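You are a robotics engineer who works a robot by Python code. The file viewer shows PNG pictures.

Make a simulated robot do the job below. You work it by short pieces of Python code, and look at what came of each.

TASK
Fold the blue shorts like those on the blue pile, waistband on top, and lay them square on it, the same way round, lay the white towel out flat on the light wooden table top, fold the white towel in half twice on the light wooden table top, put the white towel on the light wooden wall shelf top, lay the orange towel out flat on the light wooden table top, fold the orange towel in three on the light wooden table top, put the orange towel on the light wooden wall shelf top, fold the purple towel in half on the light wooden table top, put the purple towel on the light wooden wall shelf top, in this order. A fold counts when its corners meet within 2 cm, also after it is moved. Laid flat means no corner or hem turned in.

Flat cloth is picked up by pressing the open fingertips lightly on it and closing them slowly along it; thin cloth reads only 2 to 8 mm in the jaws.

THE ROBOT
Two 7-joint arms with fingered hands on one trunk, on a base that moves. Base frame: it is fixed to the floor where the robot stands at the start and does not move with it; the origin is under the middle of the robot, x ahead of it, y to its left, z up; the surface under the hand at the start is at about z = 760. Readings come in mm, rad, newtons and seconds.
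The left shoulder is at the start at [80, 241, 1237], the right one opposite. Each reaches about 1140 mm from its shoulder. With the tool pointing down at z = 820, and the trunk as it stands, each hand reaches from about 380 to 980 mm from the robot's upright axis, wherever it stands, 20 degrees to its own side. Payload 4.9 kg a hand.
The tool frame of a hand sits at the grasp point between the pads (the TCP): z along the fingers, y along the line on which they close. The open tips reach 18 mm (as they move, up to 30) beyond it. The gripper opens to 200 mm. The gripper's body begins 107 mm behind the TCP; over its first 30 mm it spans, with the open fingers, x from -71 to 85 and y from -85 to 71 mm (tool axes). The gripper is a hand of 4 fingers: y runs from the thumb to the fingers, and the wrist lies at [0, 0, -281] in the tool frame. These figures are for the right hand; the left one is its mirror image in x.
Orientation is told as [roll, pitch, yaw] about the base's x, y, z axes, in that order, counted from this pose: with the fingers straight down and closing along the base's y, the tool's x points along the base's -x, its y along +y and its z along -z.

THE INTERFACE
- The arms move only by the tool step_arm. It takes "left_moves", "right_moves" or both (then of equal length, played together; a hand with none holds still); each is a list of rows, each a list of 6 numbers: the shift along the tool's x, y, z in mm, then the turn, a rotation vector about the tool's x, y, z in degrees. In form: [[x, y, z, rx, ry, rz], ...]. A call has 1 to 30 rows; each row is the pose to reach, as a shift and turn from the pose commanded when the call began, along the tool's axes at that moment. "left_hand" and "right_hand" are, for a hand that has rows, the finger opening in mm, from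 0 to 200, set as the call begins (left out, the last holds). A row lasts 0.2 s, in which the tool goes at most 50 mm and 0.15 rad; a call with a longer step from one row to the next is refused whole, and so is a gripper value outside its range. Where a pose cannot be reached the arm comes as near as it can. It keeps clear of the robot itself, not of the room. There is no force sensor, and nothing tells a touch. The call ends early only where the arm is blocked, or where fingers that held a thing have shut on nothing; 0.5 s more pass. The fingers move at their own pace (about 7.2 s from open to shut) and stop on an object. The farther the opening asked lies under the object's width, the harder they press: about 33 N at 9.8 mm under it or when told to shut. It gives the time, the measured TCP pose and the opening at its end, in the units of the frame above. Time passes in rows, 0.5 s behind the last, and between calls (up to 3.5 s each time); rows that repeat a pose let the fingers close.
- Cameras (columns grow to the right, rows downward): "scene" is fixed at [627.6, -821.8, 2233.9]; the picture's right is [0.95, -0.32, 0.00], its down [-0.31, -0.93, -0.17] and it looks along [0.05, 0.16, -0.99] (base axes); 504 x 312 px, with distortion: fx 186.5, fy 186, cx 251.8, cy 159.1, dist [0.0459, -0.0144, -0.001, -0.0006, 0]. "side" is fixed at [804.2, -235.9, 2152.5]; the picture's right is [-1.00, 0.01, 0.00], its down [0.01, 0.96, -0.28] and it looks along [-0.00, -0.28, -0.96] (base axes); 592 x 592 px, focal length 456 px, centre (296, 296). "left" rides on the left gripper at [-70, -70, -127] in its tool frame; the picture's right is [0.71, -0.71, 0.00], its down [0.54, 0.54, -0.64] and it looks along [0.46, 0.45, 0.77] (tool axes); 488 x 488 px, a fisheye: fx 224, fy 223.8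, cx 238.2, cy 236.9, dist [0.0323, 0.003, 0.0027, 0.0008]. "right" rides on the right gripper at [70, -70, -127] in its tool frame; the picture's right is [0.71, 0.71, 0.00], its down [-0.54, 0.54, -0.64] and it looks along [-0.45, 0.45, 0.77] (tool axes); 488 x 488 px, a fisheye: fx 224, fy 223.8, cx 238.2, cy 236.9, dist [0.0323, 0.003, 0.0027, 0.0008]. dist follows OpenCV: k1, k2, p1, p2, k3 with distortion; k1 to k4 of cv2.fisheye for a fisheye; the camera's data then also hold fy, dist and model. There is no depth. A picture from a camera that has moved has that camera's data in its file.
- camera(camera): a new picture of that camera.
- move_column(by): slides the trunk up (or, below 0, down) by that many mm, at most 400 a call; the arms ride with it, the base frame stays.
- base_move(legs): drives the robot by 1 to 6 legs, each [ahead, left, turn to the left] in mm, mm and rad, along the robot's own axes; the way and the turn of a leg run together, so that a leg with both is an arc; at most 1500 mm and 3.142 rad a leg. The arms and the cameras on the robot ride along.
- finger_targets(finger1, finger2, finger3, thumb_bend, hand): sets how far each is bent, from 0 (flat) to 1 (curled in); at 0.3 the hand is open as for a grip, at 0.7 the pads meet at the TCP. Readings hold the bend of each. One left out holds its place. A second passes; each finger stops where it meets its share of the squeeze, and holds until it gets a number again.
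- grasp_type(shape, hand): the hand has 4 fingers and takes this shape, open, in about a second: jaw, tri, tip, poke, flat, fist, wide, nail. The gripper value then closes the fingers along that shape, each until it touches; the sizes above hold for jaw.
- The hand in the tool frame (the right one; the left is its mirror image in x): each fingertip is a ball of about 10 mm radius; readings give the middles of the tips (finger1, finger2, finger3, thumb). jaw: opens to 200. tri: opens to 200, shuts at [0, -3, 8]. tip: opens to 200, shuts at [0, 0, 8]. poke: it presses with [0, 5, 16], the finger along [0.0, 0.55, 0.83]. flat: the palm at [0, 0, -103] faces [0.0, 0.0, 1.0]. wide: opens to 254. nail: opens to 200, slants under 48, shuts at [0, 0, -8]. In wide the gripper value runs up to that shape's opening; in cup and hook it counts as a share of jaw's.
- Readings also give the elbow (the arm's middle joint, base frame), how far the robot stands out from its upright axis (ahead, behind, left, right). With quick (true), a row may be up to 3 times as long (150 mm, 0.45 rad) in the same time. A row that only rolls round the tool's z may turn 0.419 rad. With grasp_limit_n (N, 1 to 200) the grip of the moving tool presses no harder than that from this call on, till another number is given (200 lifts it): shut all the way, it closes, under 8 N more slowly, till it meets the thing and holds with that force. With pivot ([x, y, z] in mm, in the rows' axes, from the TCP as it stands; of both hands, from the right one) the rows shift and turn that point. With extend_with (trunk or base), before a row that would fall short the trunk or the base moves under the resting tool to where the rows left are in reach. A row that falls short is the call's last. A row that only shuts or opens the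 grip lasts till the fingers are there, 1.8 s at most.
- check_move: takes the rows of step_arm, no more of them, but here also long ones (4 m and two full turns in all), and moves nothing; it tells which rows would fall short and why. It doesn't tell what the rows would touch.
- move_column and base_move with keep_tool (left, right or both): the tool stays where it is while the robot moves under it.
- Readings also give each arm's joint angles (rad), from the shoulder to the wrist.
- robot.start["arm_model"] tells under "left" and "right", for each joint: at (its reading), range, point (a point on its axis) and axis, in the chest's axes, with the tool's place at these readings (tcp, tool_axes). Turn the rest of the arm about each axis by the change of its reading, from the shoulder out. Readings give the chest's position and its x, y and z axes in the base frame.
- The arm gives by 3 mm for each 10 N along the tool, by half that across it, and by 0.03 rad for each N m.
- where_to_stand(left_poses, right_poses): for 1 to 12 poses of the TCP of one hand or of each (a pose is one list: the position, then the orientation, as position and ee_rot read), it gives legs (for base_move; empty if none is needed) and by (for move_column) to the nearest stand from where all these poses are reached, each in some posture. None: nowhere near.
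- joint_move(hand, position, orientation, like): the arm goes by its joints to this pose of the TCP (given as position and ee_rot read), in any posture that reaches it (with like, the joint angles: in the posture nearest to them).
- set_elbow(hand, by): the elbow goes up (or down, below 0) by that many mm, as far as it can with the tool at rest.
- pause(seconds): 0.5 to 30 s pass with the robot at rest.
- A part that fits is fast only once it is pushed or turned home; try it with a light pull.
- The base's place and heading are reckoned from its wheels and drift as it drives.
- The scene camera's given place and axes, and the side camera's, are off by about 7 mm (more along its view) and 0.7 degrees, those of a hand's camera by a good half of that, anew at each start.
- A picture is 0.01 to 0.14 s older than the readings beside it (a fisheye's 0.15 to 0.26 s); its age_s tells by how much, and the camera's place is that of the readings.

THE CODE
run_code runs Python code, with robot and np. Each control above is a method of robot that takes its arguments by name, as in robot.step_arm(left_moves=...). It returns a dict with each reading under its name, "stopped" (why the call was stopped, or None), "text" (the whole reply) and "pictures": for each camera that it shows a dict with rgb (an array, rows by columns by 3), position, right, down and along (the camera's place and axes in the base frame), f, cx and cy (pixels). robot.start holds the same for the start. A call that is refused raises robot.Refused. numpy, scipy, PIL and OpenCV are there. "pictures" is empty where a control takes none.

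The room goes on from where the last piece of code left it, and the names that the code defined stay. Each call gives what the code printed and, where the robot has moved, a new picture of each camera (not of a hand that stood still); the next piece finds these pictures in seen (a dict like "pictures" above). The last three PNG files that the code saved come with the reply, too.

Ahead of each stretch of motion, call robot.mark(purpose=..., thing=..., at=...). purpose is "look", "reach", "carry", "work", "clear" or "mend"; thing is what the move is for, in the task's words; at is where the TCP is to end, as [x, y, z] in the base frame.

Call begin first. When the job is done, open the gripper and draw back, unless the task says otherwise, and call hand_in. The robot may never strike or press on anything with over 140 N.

Request:
begin()

```text
The code runs in /workdir/runs/start0.
time: 0.0
left_position: [667.3, -120.2, 1300.6]
left_ee_rot: [0.0, 0.002, -0.002]
left_opening: 200.0
left_shape: jaw
left_bend: [0.3, 0.3, 0.3, 0.3]
left_fingertips: [[-109.4, 0.7, 7.6], [0.1, 110.0, 7.8], [110.2, -0.4, 8.4], [0.1, -110.2, 8.9]]
left_joint angles: [-1.136, 1.913, 1.227, 1.155, -1.766, -2.011, 1.447]
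left_elbow: [291.1, -121.0, 1401.0]
right_position: [467.0, -485.0, 1396.8]
right_ee_rot: [-0.002, 0.002, 0.003]
right_opening: 200.0
right_shape: jaw
right_bend: [0.3, 0.3, 0.3, 0.3]
right_fingertips: [[108.8, 0.2, 7.7], [-0.4, 108.9, 7.2], [-108.9, -0.1, 8.1], [-0.5, -109.8, 7.9]]
right_joint angles: [1.595, 2.164, -1.016, 1.695, -0.864, 1.944, 1.979]
right_elbow: [106.0, -600.0, 1505.0]
trunk travel left (down, up): [-255.0, 585.0]
robot x, y, heading: [-1.6, 4.2, -0.005]
stands out: [790.0, 300.0, 340.0, 700.0]
chest position: [4.1, -4.3, 1237.2]
chest axes: [[1.0, 0.0, -0.0033], [0.0, 1.0, 0.0034], [0.0033, -0.0034, 1.0]]
at 0 s; pictures: scene, right, left, side
```

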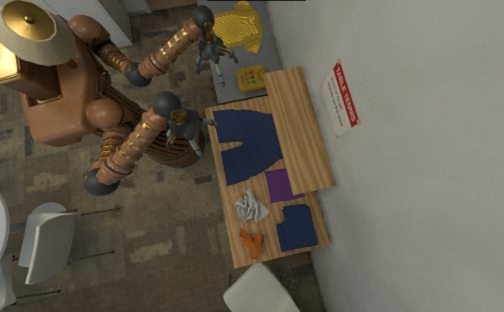

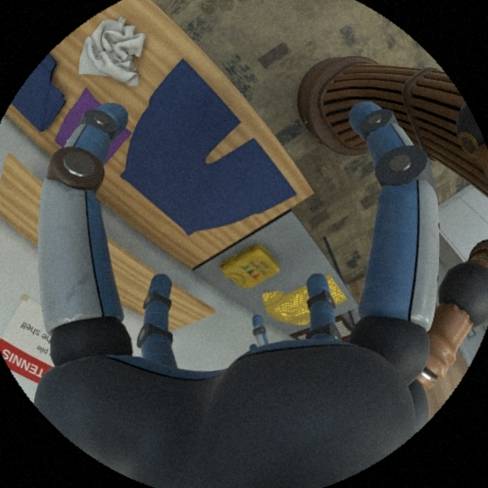

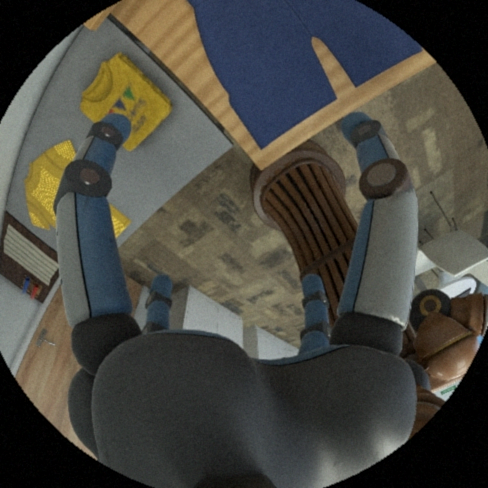

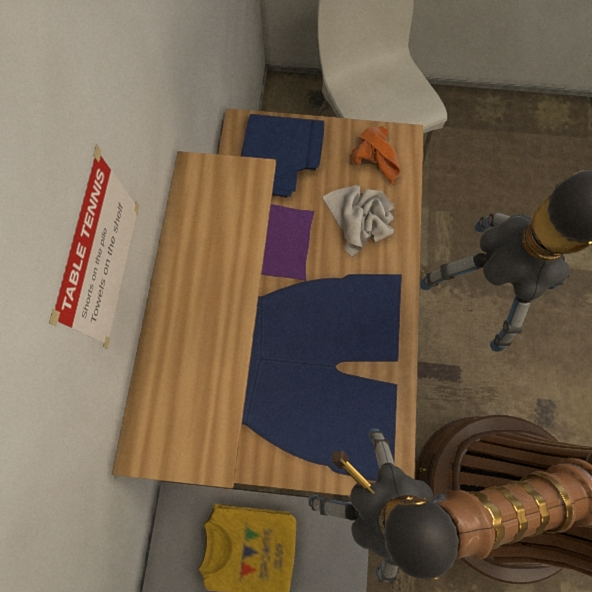

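```python
import numpy as np, cv2, json
from PIL import Image
S=robot.start
print(S.keys())
for k,v in S.items():
    if k not in('pictures','text'): print(k, v)
for c,p in S['pictures'].items():
    print(c,{k:(v if k!='rgb' else v.shape) for k,v in p.items()})
def save(name,rgb,box=None,s=3):
    im=Image.fromarray(rgb)
    if box: im=im.crop(box)
    im=im.resize((int(im.width*s),int(im.height*s)),Image.LANCZOS)
    im.save(name)
save('a.png',S['pictures']['side']['rgb'],(90,80,450,520),3)
save('b.png',S['pictures']['scene']['rgb'],(180,40,360,290),5)
save('c.png',S['pictures']['right']['rgb'],(0,0,340,340),3)
```

```text
dict_keys(['stopped', 'text', 'time', 'left_position', 'left_ee_rot', 'left_opening', 'left_shape', 'left_bend', 'left_fingertips', 'left_joint angles', 'left_elbow', 'right_position', 'right_ee_rot', 'right_opening', 'right_shape', 'right_bend', 'right_fingertips', 'right_joint angles', 'right_elbow', 'trunk travel left (down, up)', 'robot x, y, heading', 'stands out', 'chest position', 'chest axes', 'pictures', 'arm_model'])
stopped None
time 0.0
left_position [667.3, -120.2, 1300.6]
left_ee_rot [0.0, 0.002, -0.002]
left_opening 200.0
left_shape jaw
left_bend [0.3, 0.3, 0.3, 0.3]
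left_fingertips [[-109.4, 0.7, 7.6], [0.1, 110.0, 7.8], [110.2, -0.4, 8.4], [0.1, -110.2, 8.9]]
left_joint angles [-1.136, 1.913, 1.227, 1.155, -1.766, -2.011, 1.447]
left_elbow [291.1, -121.0, 1401.0]
right_position [467.0, -485.0, 1396.8]
right_ee_rot [-0.002, 0.002, 0.003]
right_opening 200.0
right_shape jaw
right_bend [0.3, 0.3, 0.3, 0.3]
right_fingertips [[108.8, 0.2, 7.7], [-0.4, 108.9, 7.2], [-108.9, -0.1, 8.1], [-0.5, -109.8, 7.9]]
right_joint angles [1.595, 2.164, -1.016, 1.695, -0.864, 1.944, 1.979]
right_elbow [106.0, -600.0, 1505.0]
trunk travel left (down, up) [-255.0, 585.0]
robot x, y, heading [-1.6, 4.2, -0.005]
stands out [790.0, 300.0, 340.0, 700.0]
chest position [4.1, -4.3, 1237.2]
chest axes [[1.0, 0.0, -0.0033], [0.0, 1.0, 0.0034], [0.0033, -0.0034, 1.0]]
arm_model {'left': {'at': [-1.13656, 1.91306, 1.22627, 1.15611, -1.76697, -2.01062, 1.44653], 'range': [[-1.8675, 1.8675], [-1.15192, 2.16421], [-2.56563, 2.56563], [0.03491, 2.56563], [-2.86234, 2.86234], [-2.00713, 2.00713], [-3.00197, 3.00197]], 'point': [[75.5, 245.6, 109.9], [75.9, 245.2, -0.4], [128.9, 130.7, 45.2], [285.9, -115.7, 164.8], [405.8, -141.4, 229.0], [657.4, -109.5, 349.5], [657.7, -109.9, 279.5]], 'axis': [[-0.0033, 0.0034, 1.0], [-0.9072, -0.4207, -0.0016], [-0.3952, 0.8534, -0.3399], [-0.4423, 0.1476, 0.8846], [-0.8961, -0.1137, -0.429], [0.1228, -0.9924, 0.0066], [-0.0044, 0.0061, 1.0]], 'slides': [False, False, False, False, False, False, False], 'tcp': [658.6, -111.2, 68.8], 'tool_axes': [[-1.0, 0.0011, -0.0044], [0.0011, 1.0, -0.0061], [0.0044, -0.0061, -1.0]]}, 'right': {'at': [1.5961, 2.16386, -1.01596, 1.69541, -0.86394, 1.94395, 1.97868], 'range': [[-1.8675, 1.8675], [-1.15192, 2.16421], [-2.56563, 2.56563], [0.03491, 2.56563], [-2.86234, 2.86234], [-2.00713, 2.00713],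 [-3.00197, 3.00197]], 'point': [[75.5, -236.3, 111.5], [75.9, -236.7, 1.2], [72.8, -347.6, 76.6], [101.1, -595.2, 270.5], [217.1, -578.2, 344.2], [456.2, -473.0, 446.8], [456.6, -473.6, 376.8]], 'axis': [[0.0033, -0.0034, -1.0], [-0.9997, 0.0252, -0.0034], [-0.0228, -0.8271, 0.5616], [-0.517, 0.4906, 0.7015], [0.8519, 0.3749, 0.3656], [-0.3993, 0.9168, -0.0097], [0.0049, -0.0084, -1.0]], 'slides': [False, False, False, False, False, False, False], 'tcp': [457.6, -475.3, 166.1], 'tool_axes': [[-1.0, -0.003, -0.0049], [-0.0029, 1.0, -0.0084], [0.0049, -0.0084, -1.0]]}}
scene {'position': array([ 627.6, -821.8, 2233.9]), 'right': array([ 0.9485, -0.3167,  0.    ]), 'down': array([-0.3121, -0.9347, -0.1703]), 'along': array([ 0.0539,  0.1615, -0.9854]), 'f': 186.5, 'cx': 251.8, 'cy': 159.1, 'fy': 186.0, 'dist': array([ 0.0459, -0.0144, -0.001 , -0.0006,  0.    ]), 'model': 'radial', 'age_s': 0.064, 'rgb': (312, 504, 3)}
right {'position': array([ 397.8, -555. , 1523.3]), 'right': array([-0.7088,  0.7054,  0.0009]), 'down': array([0.542 , 0.5439, 0.6406]), 'along': array([ 0.4514,  0.4546, -0.7678]), 'f': 224.0, 'cx': 238.2, 'cy': 236.9, 'fy': 223.8, 'dist': array([0.0323, 0.003 , 0.0027, 0.0008]), 'model': 'fisheye', 'age_s': 0.174, 'rgb': (488, 488, 3)}
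left {'position': array([ 737. , -190.2, 1426.6]), 'right': array([-0.7082, -0.706 ,  0.0018]), 'down': array([-0.5386,  0.5419,  0.6452]), 'along': array([-0.4565,  0.4558, -0.7641]), 'f': 224.0, 'cx': 238.2, 'cy': 236.9, 'fy': 223.8, 'dist': array([0.0323, 0.003 , 0.0027, 0.0008]), 'model': 'fisheye', 'age_s': 0.178, 'rgb': (488, 488, 3)}
side {'position': array([ 804.2, -235.9, 2152.5]), 'right': array([-1.    ,  0.0075,  0.    ]), 'down': array([ 0.0072,  0.9596, -0.2814]), 'along': array([-0.0021, -0.2814, -0.9596]), 'f': 455.8, 'cx': 296.0, 'cy': 296.0, 'age_s': 0.061, 'rgb': (592, 592, 3)}
at 0 s; pictures: a.png, b.png, c.png
```

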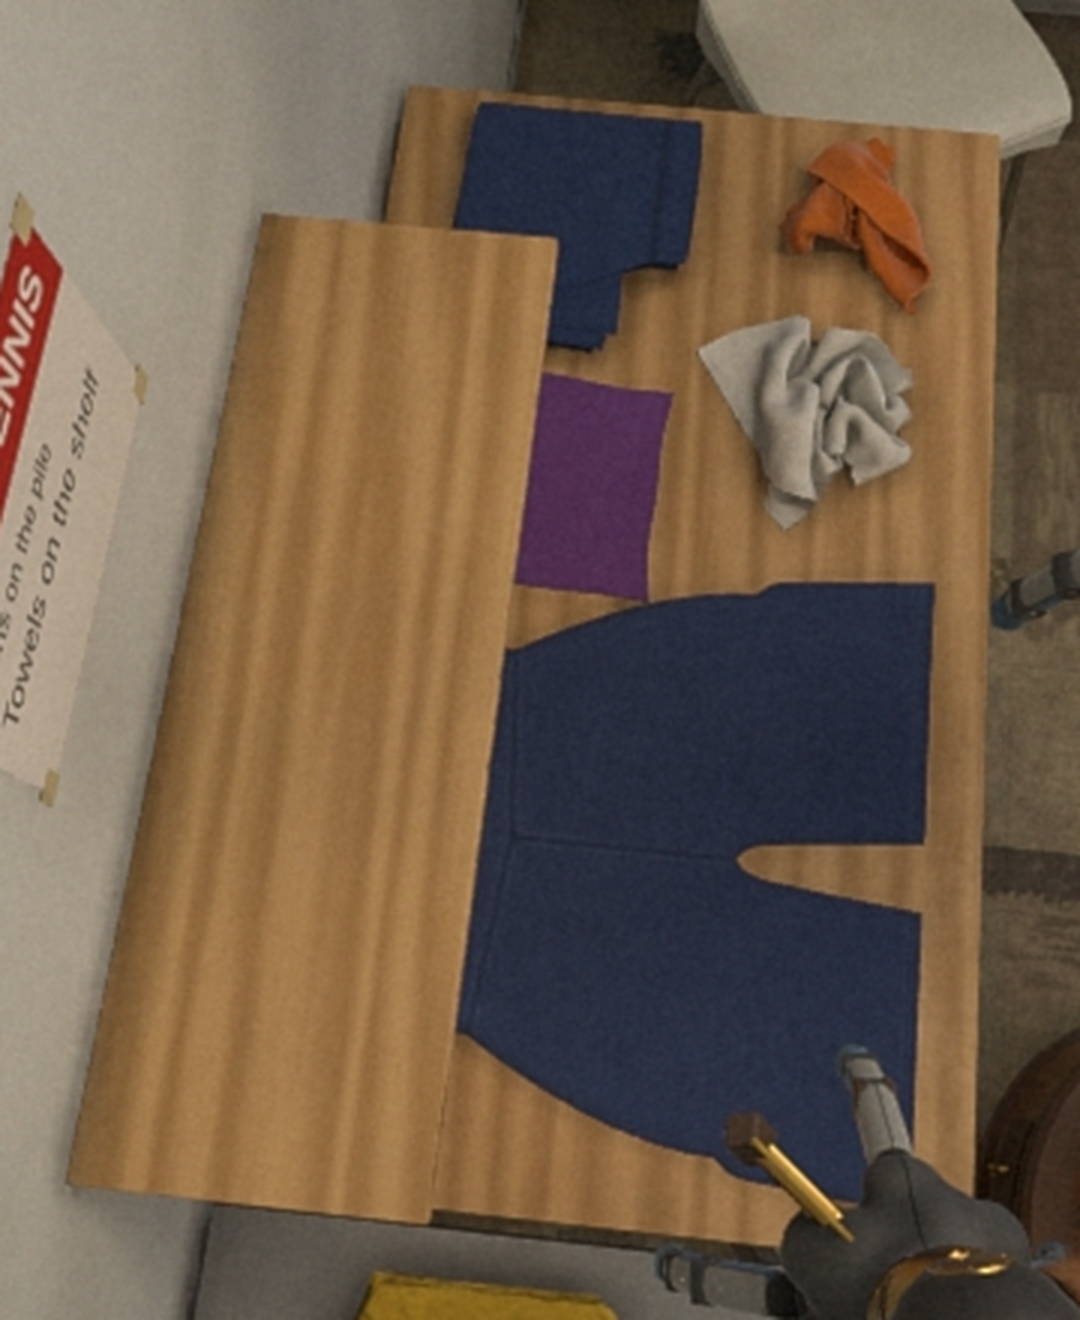

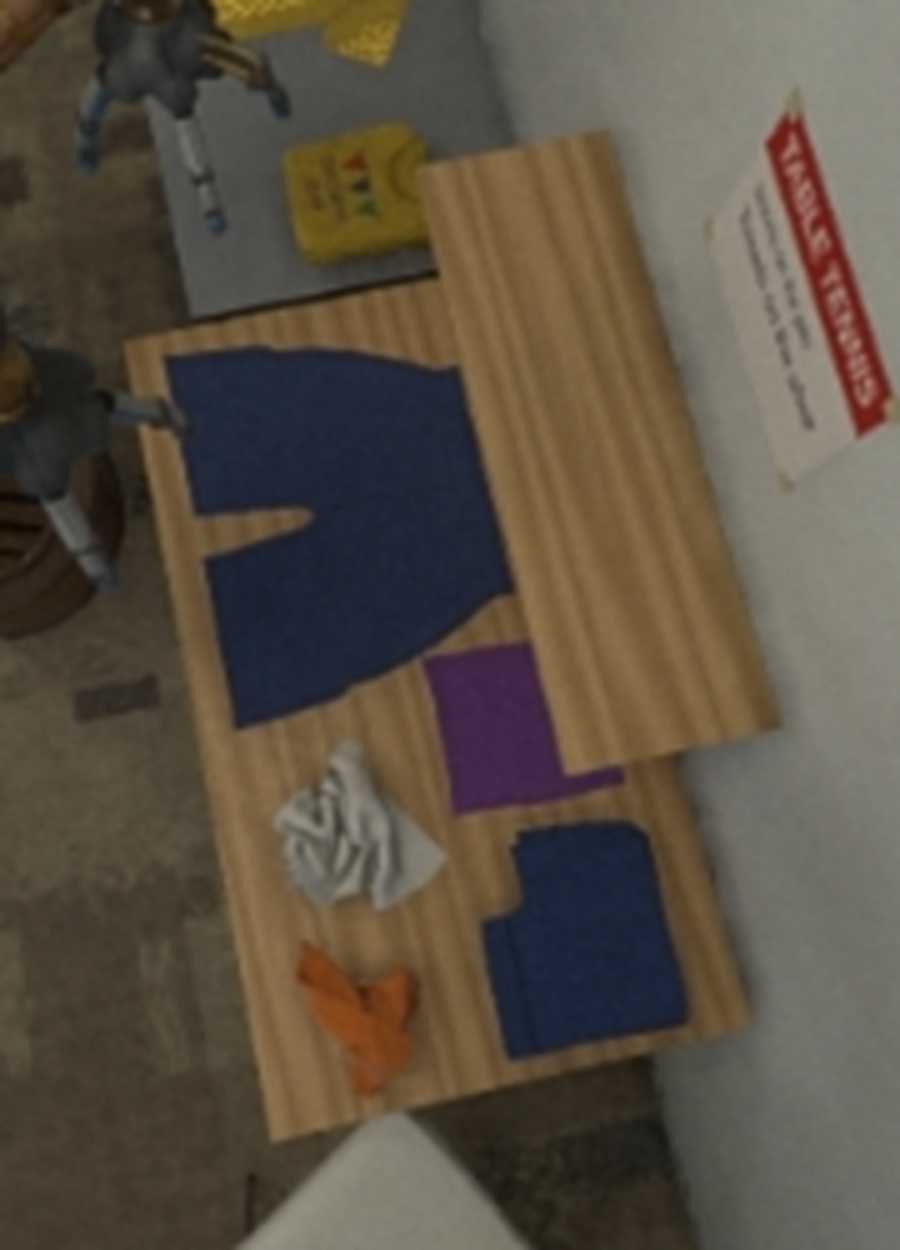

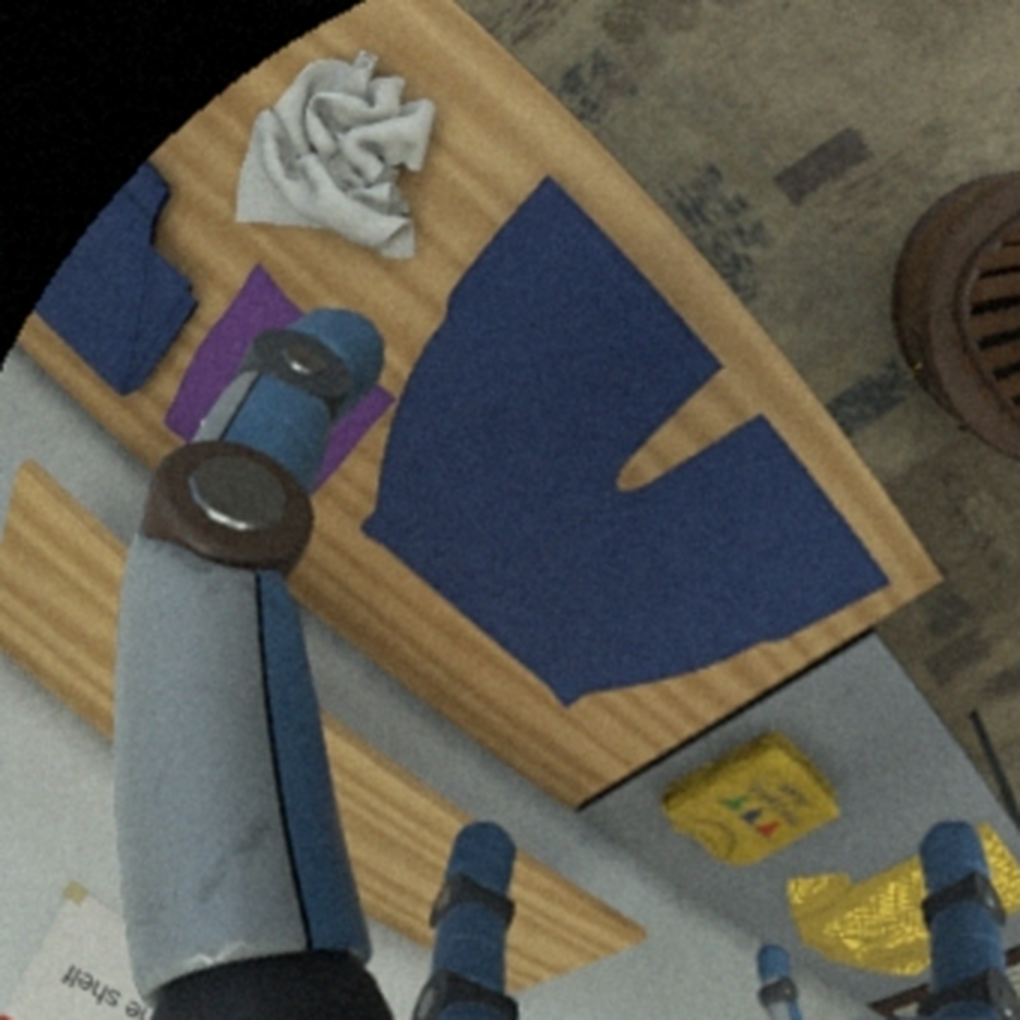

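```python
from scipy.spatial.transform import Rotation as Rot
from scipy.optimize import least_squares
from PIL import ImageDraw
def proj(p,P):
    P=np.asarray(P,float); d=P-p['position']
    x=d@p['right'];y=d@p['down'];z=d@p['along']
    m=p.get('model'); fy=p.get('fy',p['f'])
    if m=='fisheye':
        r=np.hypot(x,y); th=np.arctan2(r,z); k=p['dist']
        td=th*(1+k[0]*th**2+k[1]*th**4+k[2]*th**6+k[3]*th**8)
        s=td/np.maximum(r,1e-9); a=x*s;b=y*s
    else:
        a=x/z;b=y/z
        if m=='radial':
            k1,k2,p1,p2,k3=p['dist']; r2=a*a+b*b
            c=1+k1*r2+k2*r2**2+k3*r2**3
            a,b=a*c+2*p1*a*b+p2*(r2+2*a*a), b*c+p1*(r2+2*b*b)+2*p2*a*b
    return np.stack([p['cx']+p['f']*a,p['cy']+fy*b],-1)
def ray(p,uv):
    u,v=uv; m=p.get('model'); fy=p.get('fy',p['f'])
    a=(u-p['cx'])/p['f']; b=(v-p['cy'])/fy
    if m=='fisheye':
        td=np.hypot(a,b); th=td;k=p['dist']
        for i in range(30): th=td/(1+k[0]*th**2+k[1]*th**4+k[2]*th**6+k[3]*th**8)
        s=np.sin(th)/max(td,1e-9); d=np.array([a*s,b*s,np.cos(th)])
    elif m=='radial':
        o=cv2.undistortPoints(np.array([[[a,b]]],float),np.eye(3),np.array(p['dist']))[0,0]; d=np.array([o[0],o[1],1])
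    else: d=np.array([a,b,1.])
    d=d[0]*p['right']+d[1]*p['down']+d[2]*p['along']
    return d/np.linalg.norm(d)
def hit(p,uv,z=760):
    d=ray(p,uv); return p['position']+d*(z-p['position'][2])/d[2]
def tri(*obs):
    A=np.zeros((3,3));b=np.zeros(3)
    for p,uv in obs:
        d=ray(p,uv);M=np.eye(3)-np.outer(d,d);A+=M;b+=M@p['position']
    X=np.linalg.solve(A,b)
    return X,[float(np.linalg.norm(np.cross(X-p['position'],ray(p,uv)))) for p,uv in obs]
def ortho(p,xr=(380,1120),yr=(-1400,-20),z=760,s=1.0,grid=50,name=None,pts=None):
    # picture: up = +x, left = +y
    W=int((yr[1]-yr[0])*s);H=int((xr[1]-xr[0])*s)
    Y,X=np.meshgrid(yr[1]-(np.arange(W)+.5)/s,xr[1]-(np.arange(H)+.5)/s)
    uv=proj(p,np.stack([X,Y,np.full_like(X,z)],-1)).astype(np.float32)
    im=cv2.remap(p['rgb'],uv[...,0]-PIX,uv[...,1]-PIX,cv2.INTER_CUBIC)
    if name is None: return im
    I=Image.fromarray(im).convert('RGBA'); O=Image.new('RGBA',I.size,(0,0,0,0)); D=ImageDraw.Draw(O)
    if grid:
        for x in range(int(np.ceil(xr[0]/grid))*grid,int(xr[1]),grid):
            r=(xr[1]-x)*s; D.line([(0,r),(W,r)],fill=(255,255,255,70 if x%100==0 else 35)); D.text((2,r),str(x),fill=(255,255,0,255))
        for y in range(int(np.ceil(yr[0]/grid))*grid,int(yr[1]),grid):
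            c=(yr[1]-y)*s; D.line([(c,0),(c,H)],fill=(255,255,255,70 if y%100==0 else 35)); D.text((c+2,2),str(y),fill=(255,255,0,255))
    if pts is not None:
        for q in pts:
            c=(yr[1]-q[1])*s;r=(xr[1]-q[0])*s; D.ellipse([c-3,r-3,c+3,r+3],outline=(255,0,0,255))
    Image.alpha_composite(I,O).convert('RGB').save(name)
    return im
PIX=0.0
P0=S['pictures']
ortho(P0['side'],name='a.png');ortho(P0['scene'],name='b.png');ortho(P0['right'],name='c.png')
```

```text
at 0 s; pictures: a.png, b.png, c.png
```

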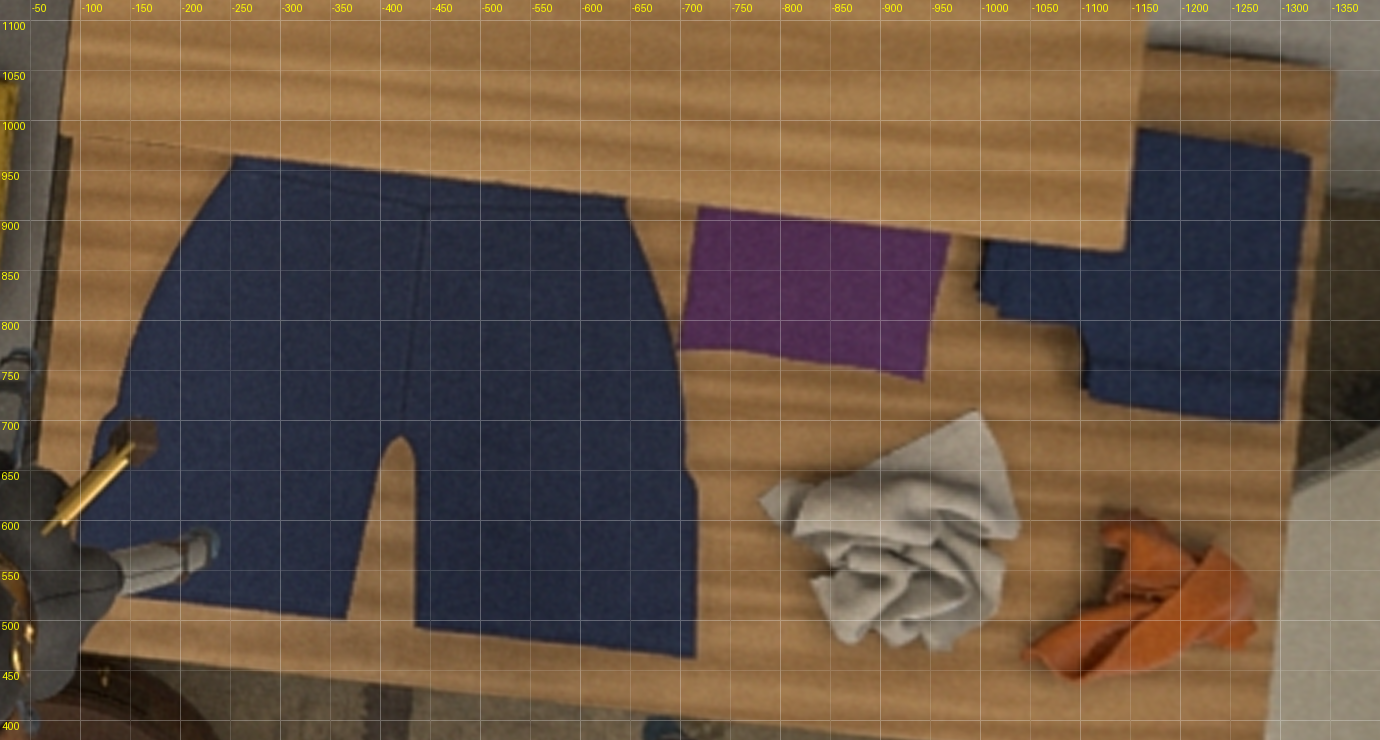

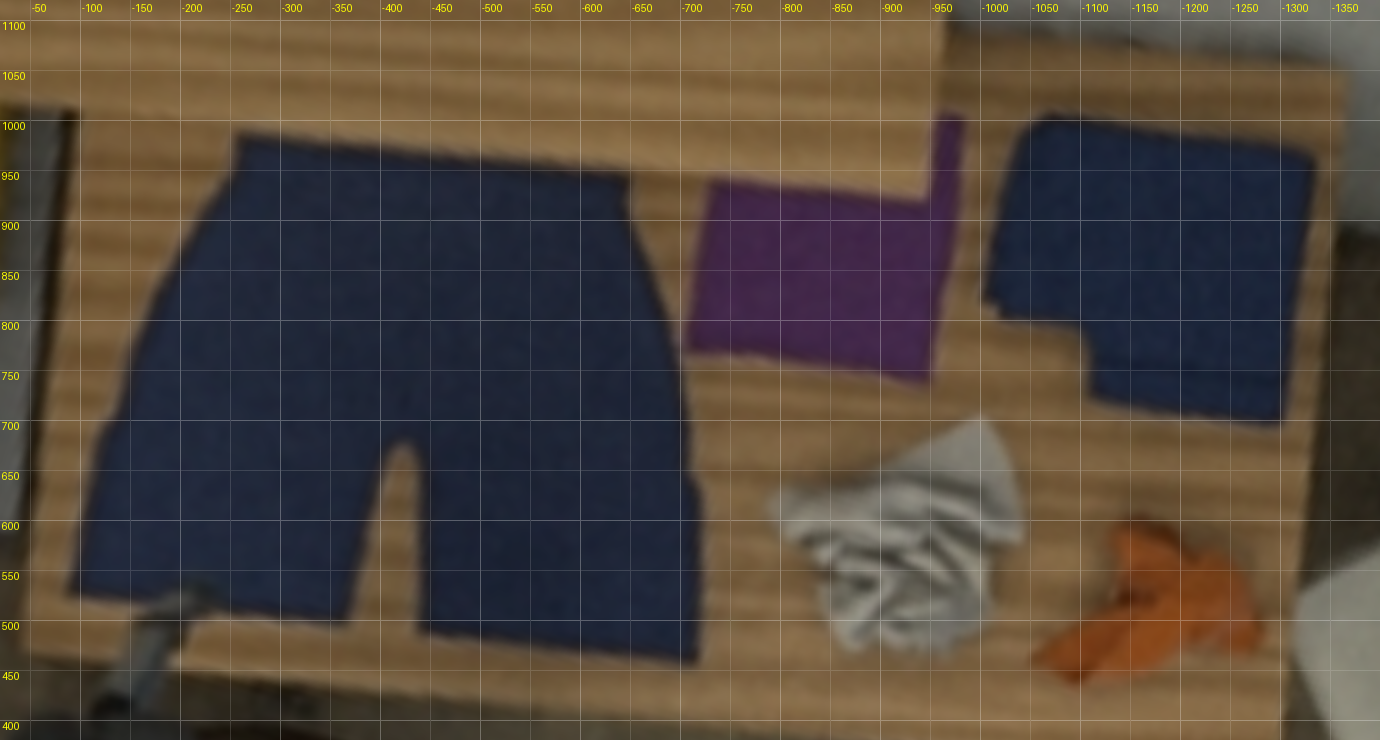

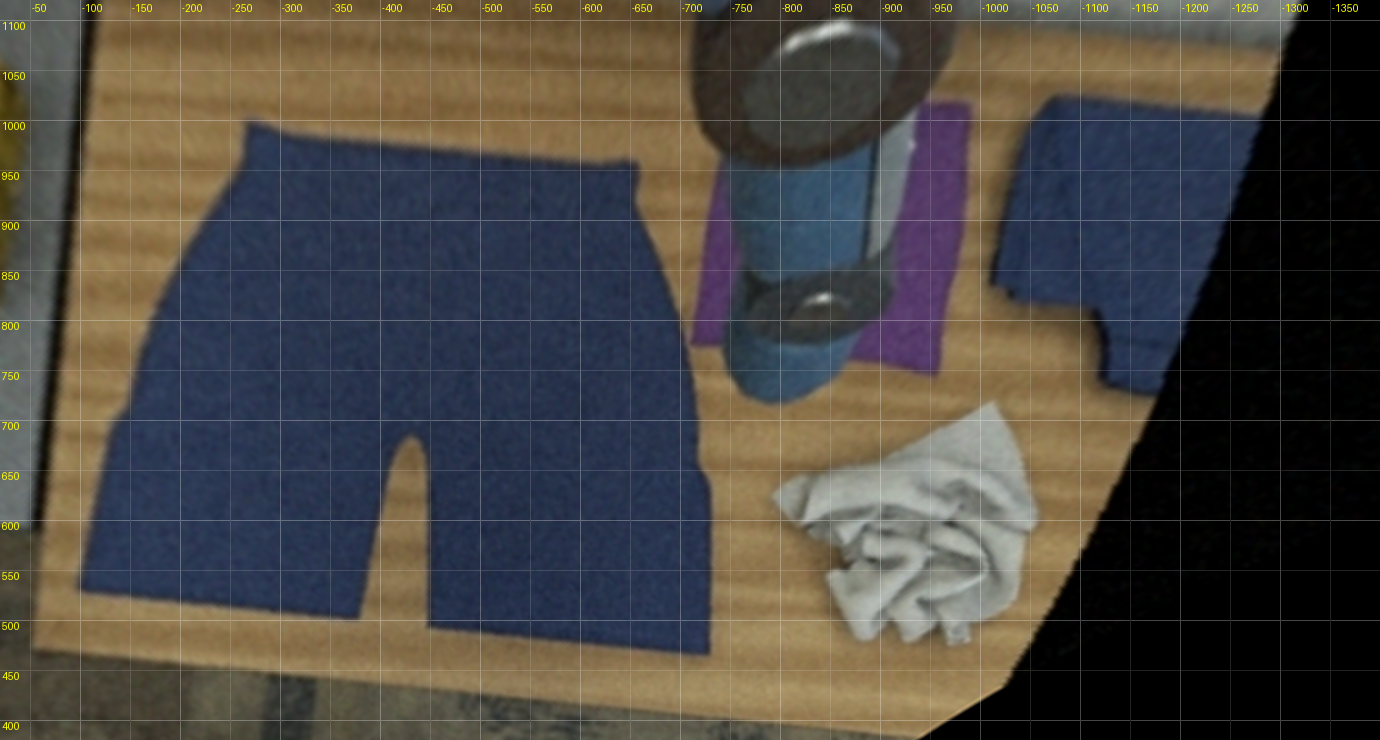

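```python
def cam(c,n=1):
    ps=[robot.camera(camera=c)['pictures'][c] for i in range(n)]
    p=dict(ps[-1]); p['rgb']=np.clip(np.mean([q['rgb'].astype(float) for q in ps],0)+.5,0,255).astype(np.uint8)
    return p
def gam(p,g=0.6,k=1.0):
    q=dict(p); q['rgb']=np.clip(255*k*(p['rgb']/255.)**g,0,255).astype(np.uint8); return q
sd=cam('side',8); sc=cam('scene',8)
sd0,sc0=sd,sc
ortho(gam(sd,0.7,1.8),xr=(660,1060),yr=(-1380,-960),z=775,s=2.5,name='a.png')
ortho(gam(sc,0.7,2),xr=(660,1060),yr=(-1380,-960),z=775,s=2.5,name='b.png')
save('c.png',P0['left']['rgb'],None,2.2)
# shelf corners
def c_side(u,v): return (90+u/3-0.5,80+v/3-0.5)
def c_scene(u,v): return (180+u/5-0.5,40+v/5-0.5)
def c_r(u,v): return (u/3-.5,v/3-.5)
print('shelf front right',tri((sd,c_side(557,238)),(sc,c_scene(565,775)),(P0['right'],c_r(25,460))))
print('shelf front left',tri((sd,c_side(432,1222)),(sc,c_scene(414,167)),(P0['right'],c_r(648,936))))
print('shelf back right',tri((sd,c_side(263,213)),(sc,c_scene(780,728))))
print('shelf back left',tri((sd,c_side(68,1183)),(sc,c_scene(608,129))))
print('table FR',tri((sd,c_side(999,136)),(sc,c_scene(272,1141))))
print('table BR',tri((sd,c_side(408,86)),(sc,c_scene(750,1024))))
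print('table FL',tri((P0['right'],c_r(942,578)),(sc,c_scene(124,343))))
print('hem R',tri((sd,c_side(935,584)),(sc,c_scene(236,729)),(P0['right'],c_r(549,175))))
print('crotch',tri((sd,c_side(737,860)),(sc,c_scene(314,518)),(P0['right'],c_r(620,490))))
print('pile wb R',tri((sd,c_side(702,123)),(sc,c_scene(508,1059))))
print('pile back R',tri((sd,c_side(480,103)),(sc,c_scene(688,1020))))
```

```text
shelf front right (array([ 851.21448481, -914.52738498, 1115.40397331]), [2.9208296361239863, 2.655877504859834, 1.8999633380512886])
shelf front left (array([ 937.48492029, -119.94586444, 1111.68391348]), [0.6728049269624106, 5.46906243497908, 4.863979029217259])
shelf back right (array([1111.38557248, -943.89639043, 1107.70926498]), [0.7000607011438799, 0.7000607011437665])
shelf back left (array([1193.94016994, -148.73254617, 1118.50794047]), [0.8795392611227397, 0.8795392611224583])
table FR (array([  328.58117843, -1307.78615602,   720.91978143]), [2.3272398553387053, 2.327239855338669])
table BR (array([ 1054.83212861, -1373.64398224,   736.51725206]), [0.4840336355596596, 0.48403363555962325])
table FL (array([470.88636058, -43.5742771 , 749.78384447]), [5.649822530847138, 5.649822530846962])
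hem R (array([ 461.07295532, -718.41288936,  770.12278484]), [6.631198788676613, 4.161110805077751, 8.131420944019862])
crotch (array([ 682.10730281, -426.00832873,  751.28622254]), [4.249264105966357, 5.2345944175384265, 5.1445649265961])
pile wb R (array([  695.85710301, -1301.24363169,   757.48301513]), [1.5698275959059418, 1.5698275959059727])
pile back R (array([  964.40620136, -1333.22028365,   756.23404004]), [0.272474028789678, 0.2724740287896922])
at 0 s; pictures: a.png, b.png, c.png
```

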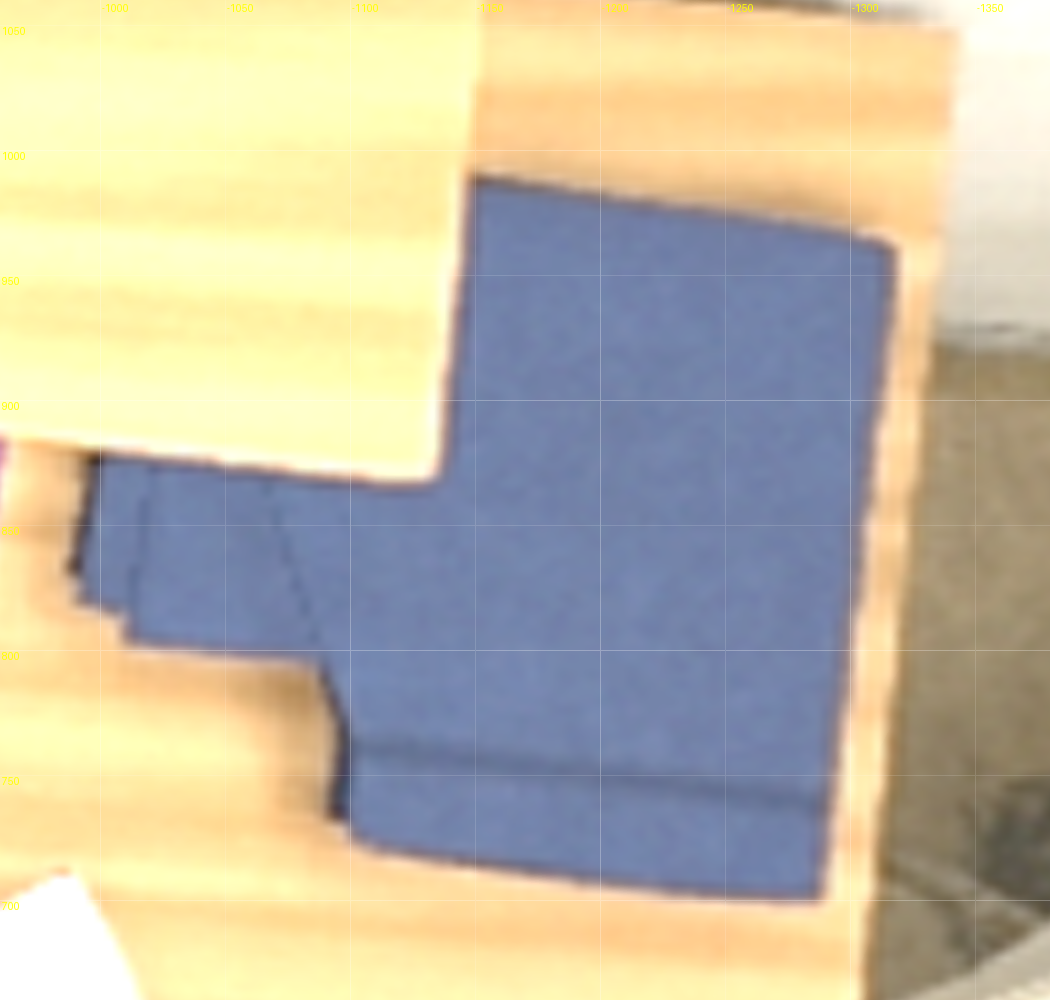

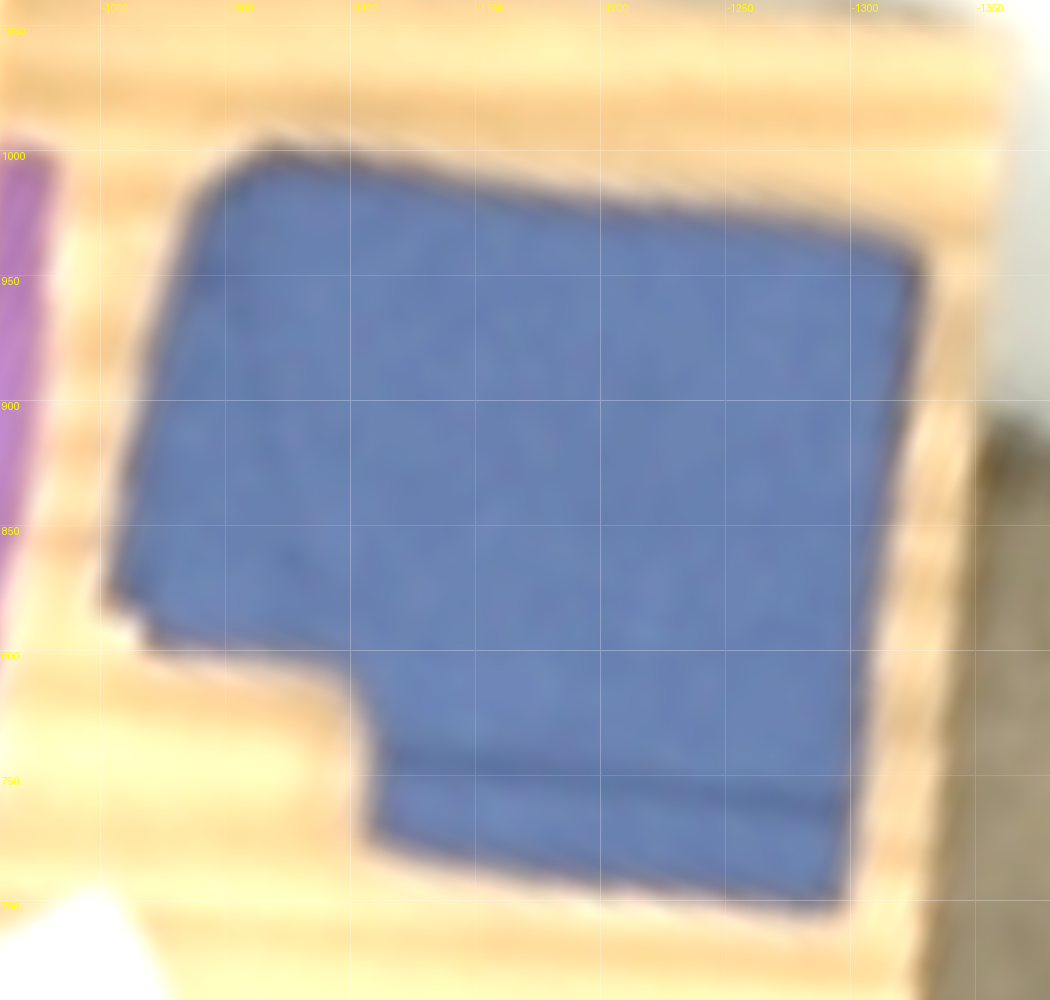

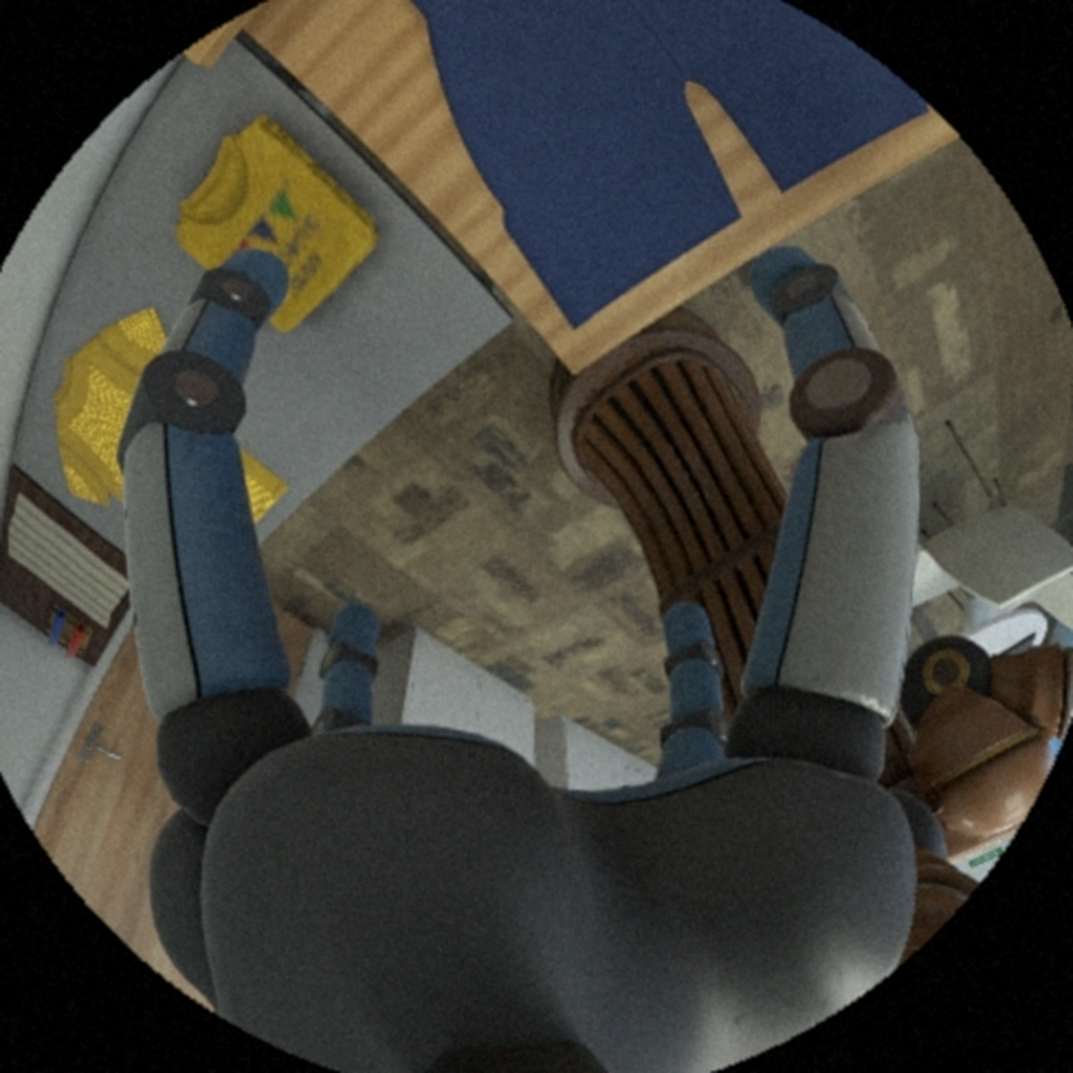

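```python
TH=-0.106
RT=Rot.from_euler('z',TH).as_matrix()   # table frame (u ahead, v left) -> base
def B(p): return RT@np.asarray(p,float)
def T(p): return RT.T@np.asarray(p,float)
def tcam(p):
    q=dict(p)
    for k in('position','right','down','along'): q[k]=T(p[k])
    return q
R0=np.diag([-1.,1,-1])
def R_of(rpy): return Rot.from_euler('xyz',rpy).as_matrix()@R0
def rpy_of(R): return Rot.from_matrix(R@R0).as_euler('xyz')
AM=S['arm_model']
def fk(h,q):
    m=AM[h]; R=np.eye(3); t=np.zeros(3); pts=[]
    for i in range(7):
        p=np.array(m['point'][i]); a=np.array(m['axis'][i]); a=a/np.linalg.norm(a)
        pts.append(R@p+t)
        Ri=Rot.from_rotvec(a*(q[i]-m['at'][i])).as_matrix()
        t=R@(p-Ri@p)+t; R=R@Ri
    return R@np.array(m['tcp'])+t, R@np.array(m['tool_axes']).T, np.array(pts)
for h in('left','right'):
    p,R,pts=fk(h,S[h+'_joint angles']); C=np.array(S['chest axes']).T
    print(h,C@p+S['chest position'],rpy_of(C@R))
ortho(tcam(gam(sd0,0.8,1.2)),xr=(420,1260),yr=(-1300,60),name='a.png')
ortho(tcam(gam(sc0,0.8,1.4)),xr=(420,1260),yr=(-1300,60),name='b.png')
save('c.png',gam(sc0,0.8,1.4)['rgb'],(0,0,380,312),3.3)
print(T(hit(sd0,(447,120),450)),T(hit(sc0,(223,295),450)),T(hit(sc0,(258,262),450)))
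```

```text
left [ 663.0266264  -116.11131798 1303.21680034] [-0.00336736 -0.00034199 -0.00170932]
right [ 462.56091208 -479.8306389  1400.28989912] [-0.00499646 -0.00173937  0.00340597]
[  293.32012886 -1512.72682756   450.        ] [  287.67418834 -1542.76000994   450.        ] [  633.3875374  -1358.69828642   450.        ]
at 0 s; pictures: a.png, b.png, c.png
```

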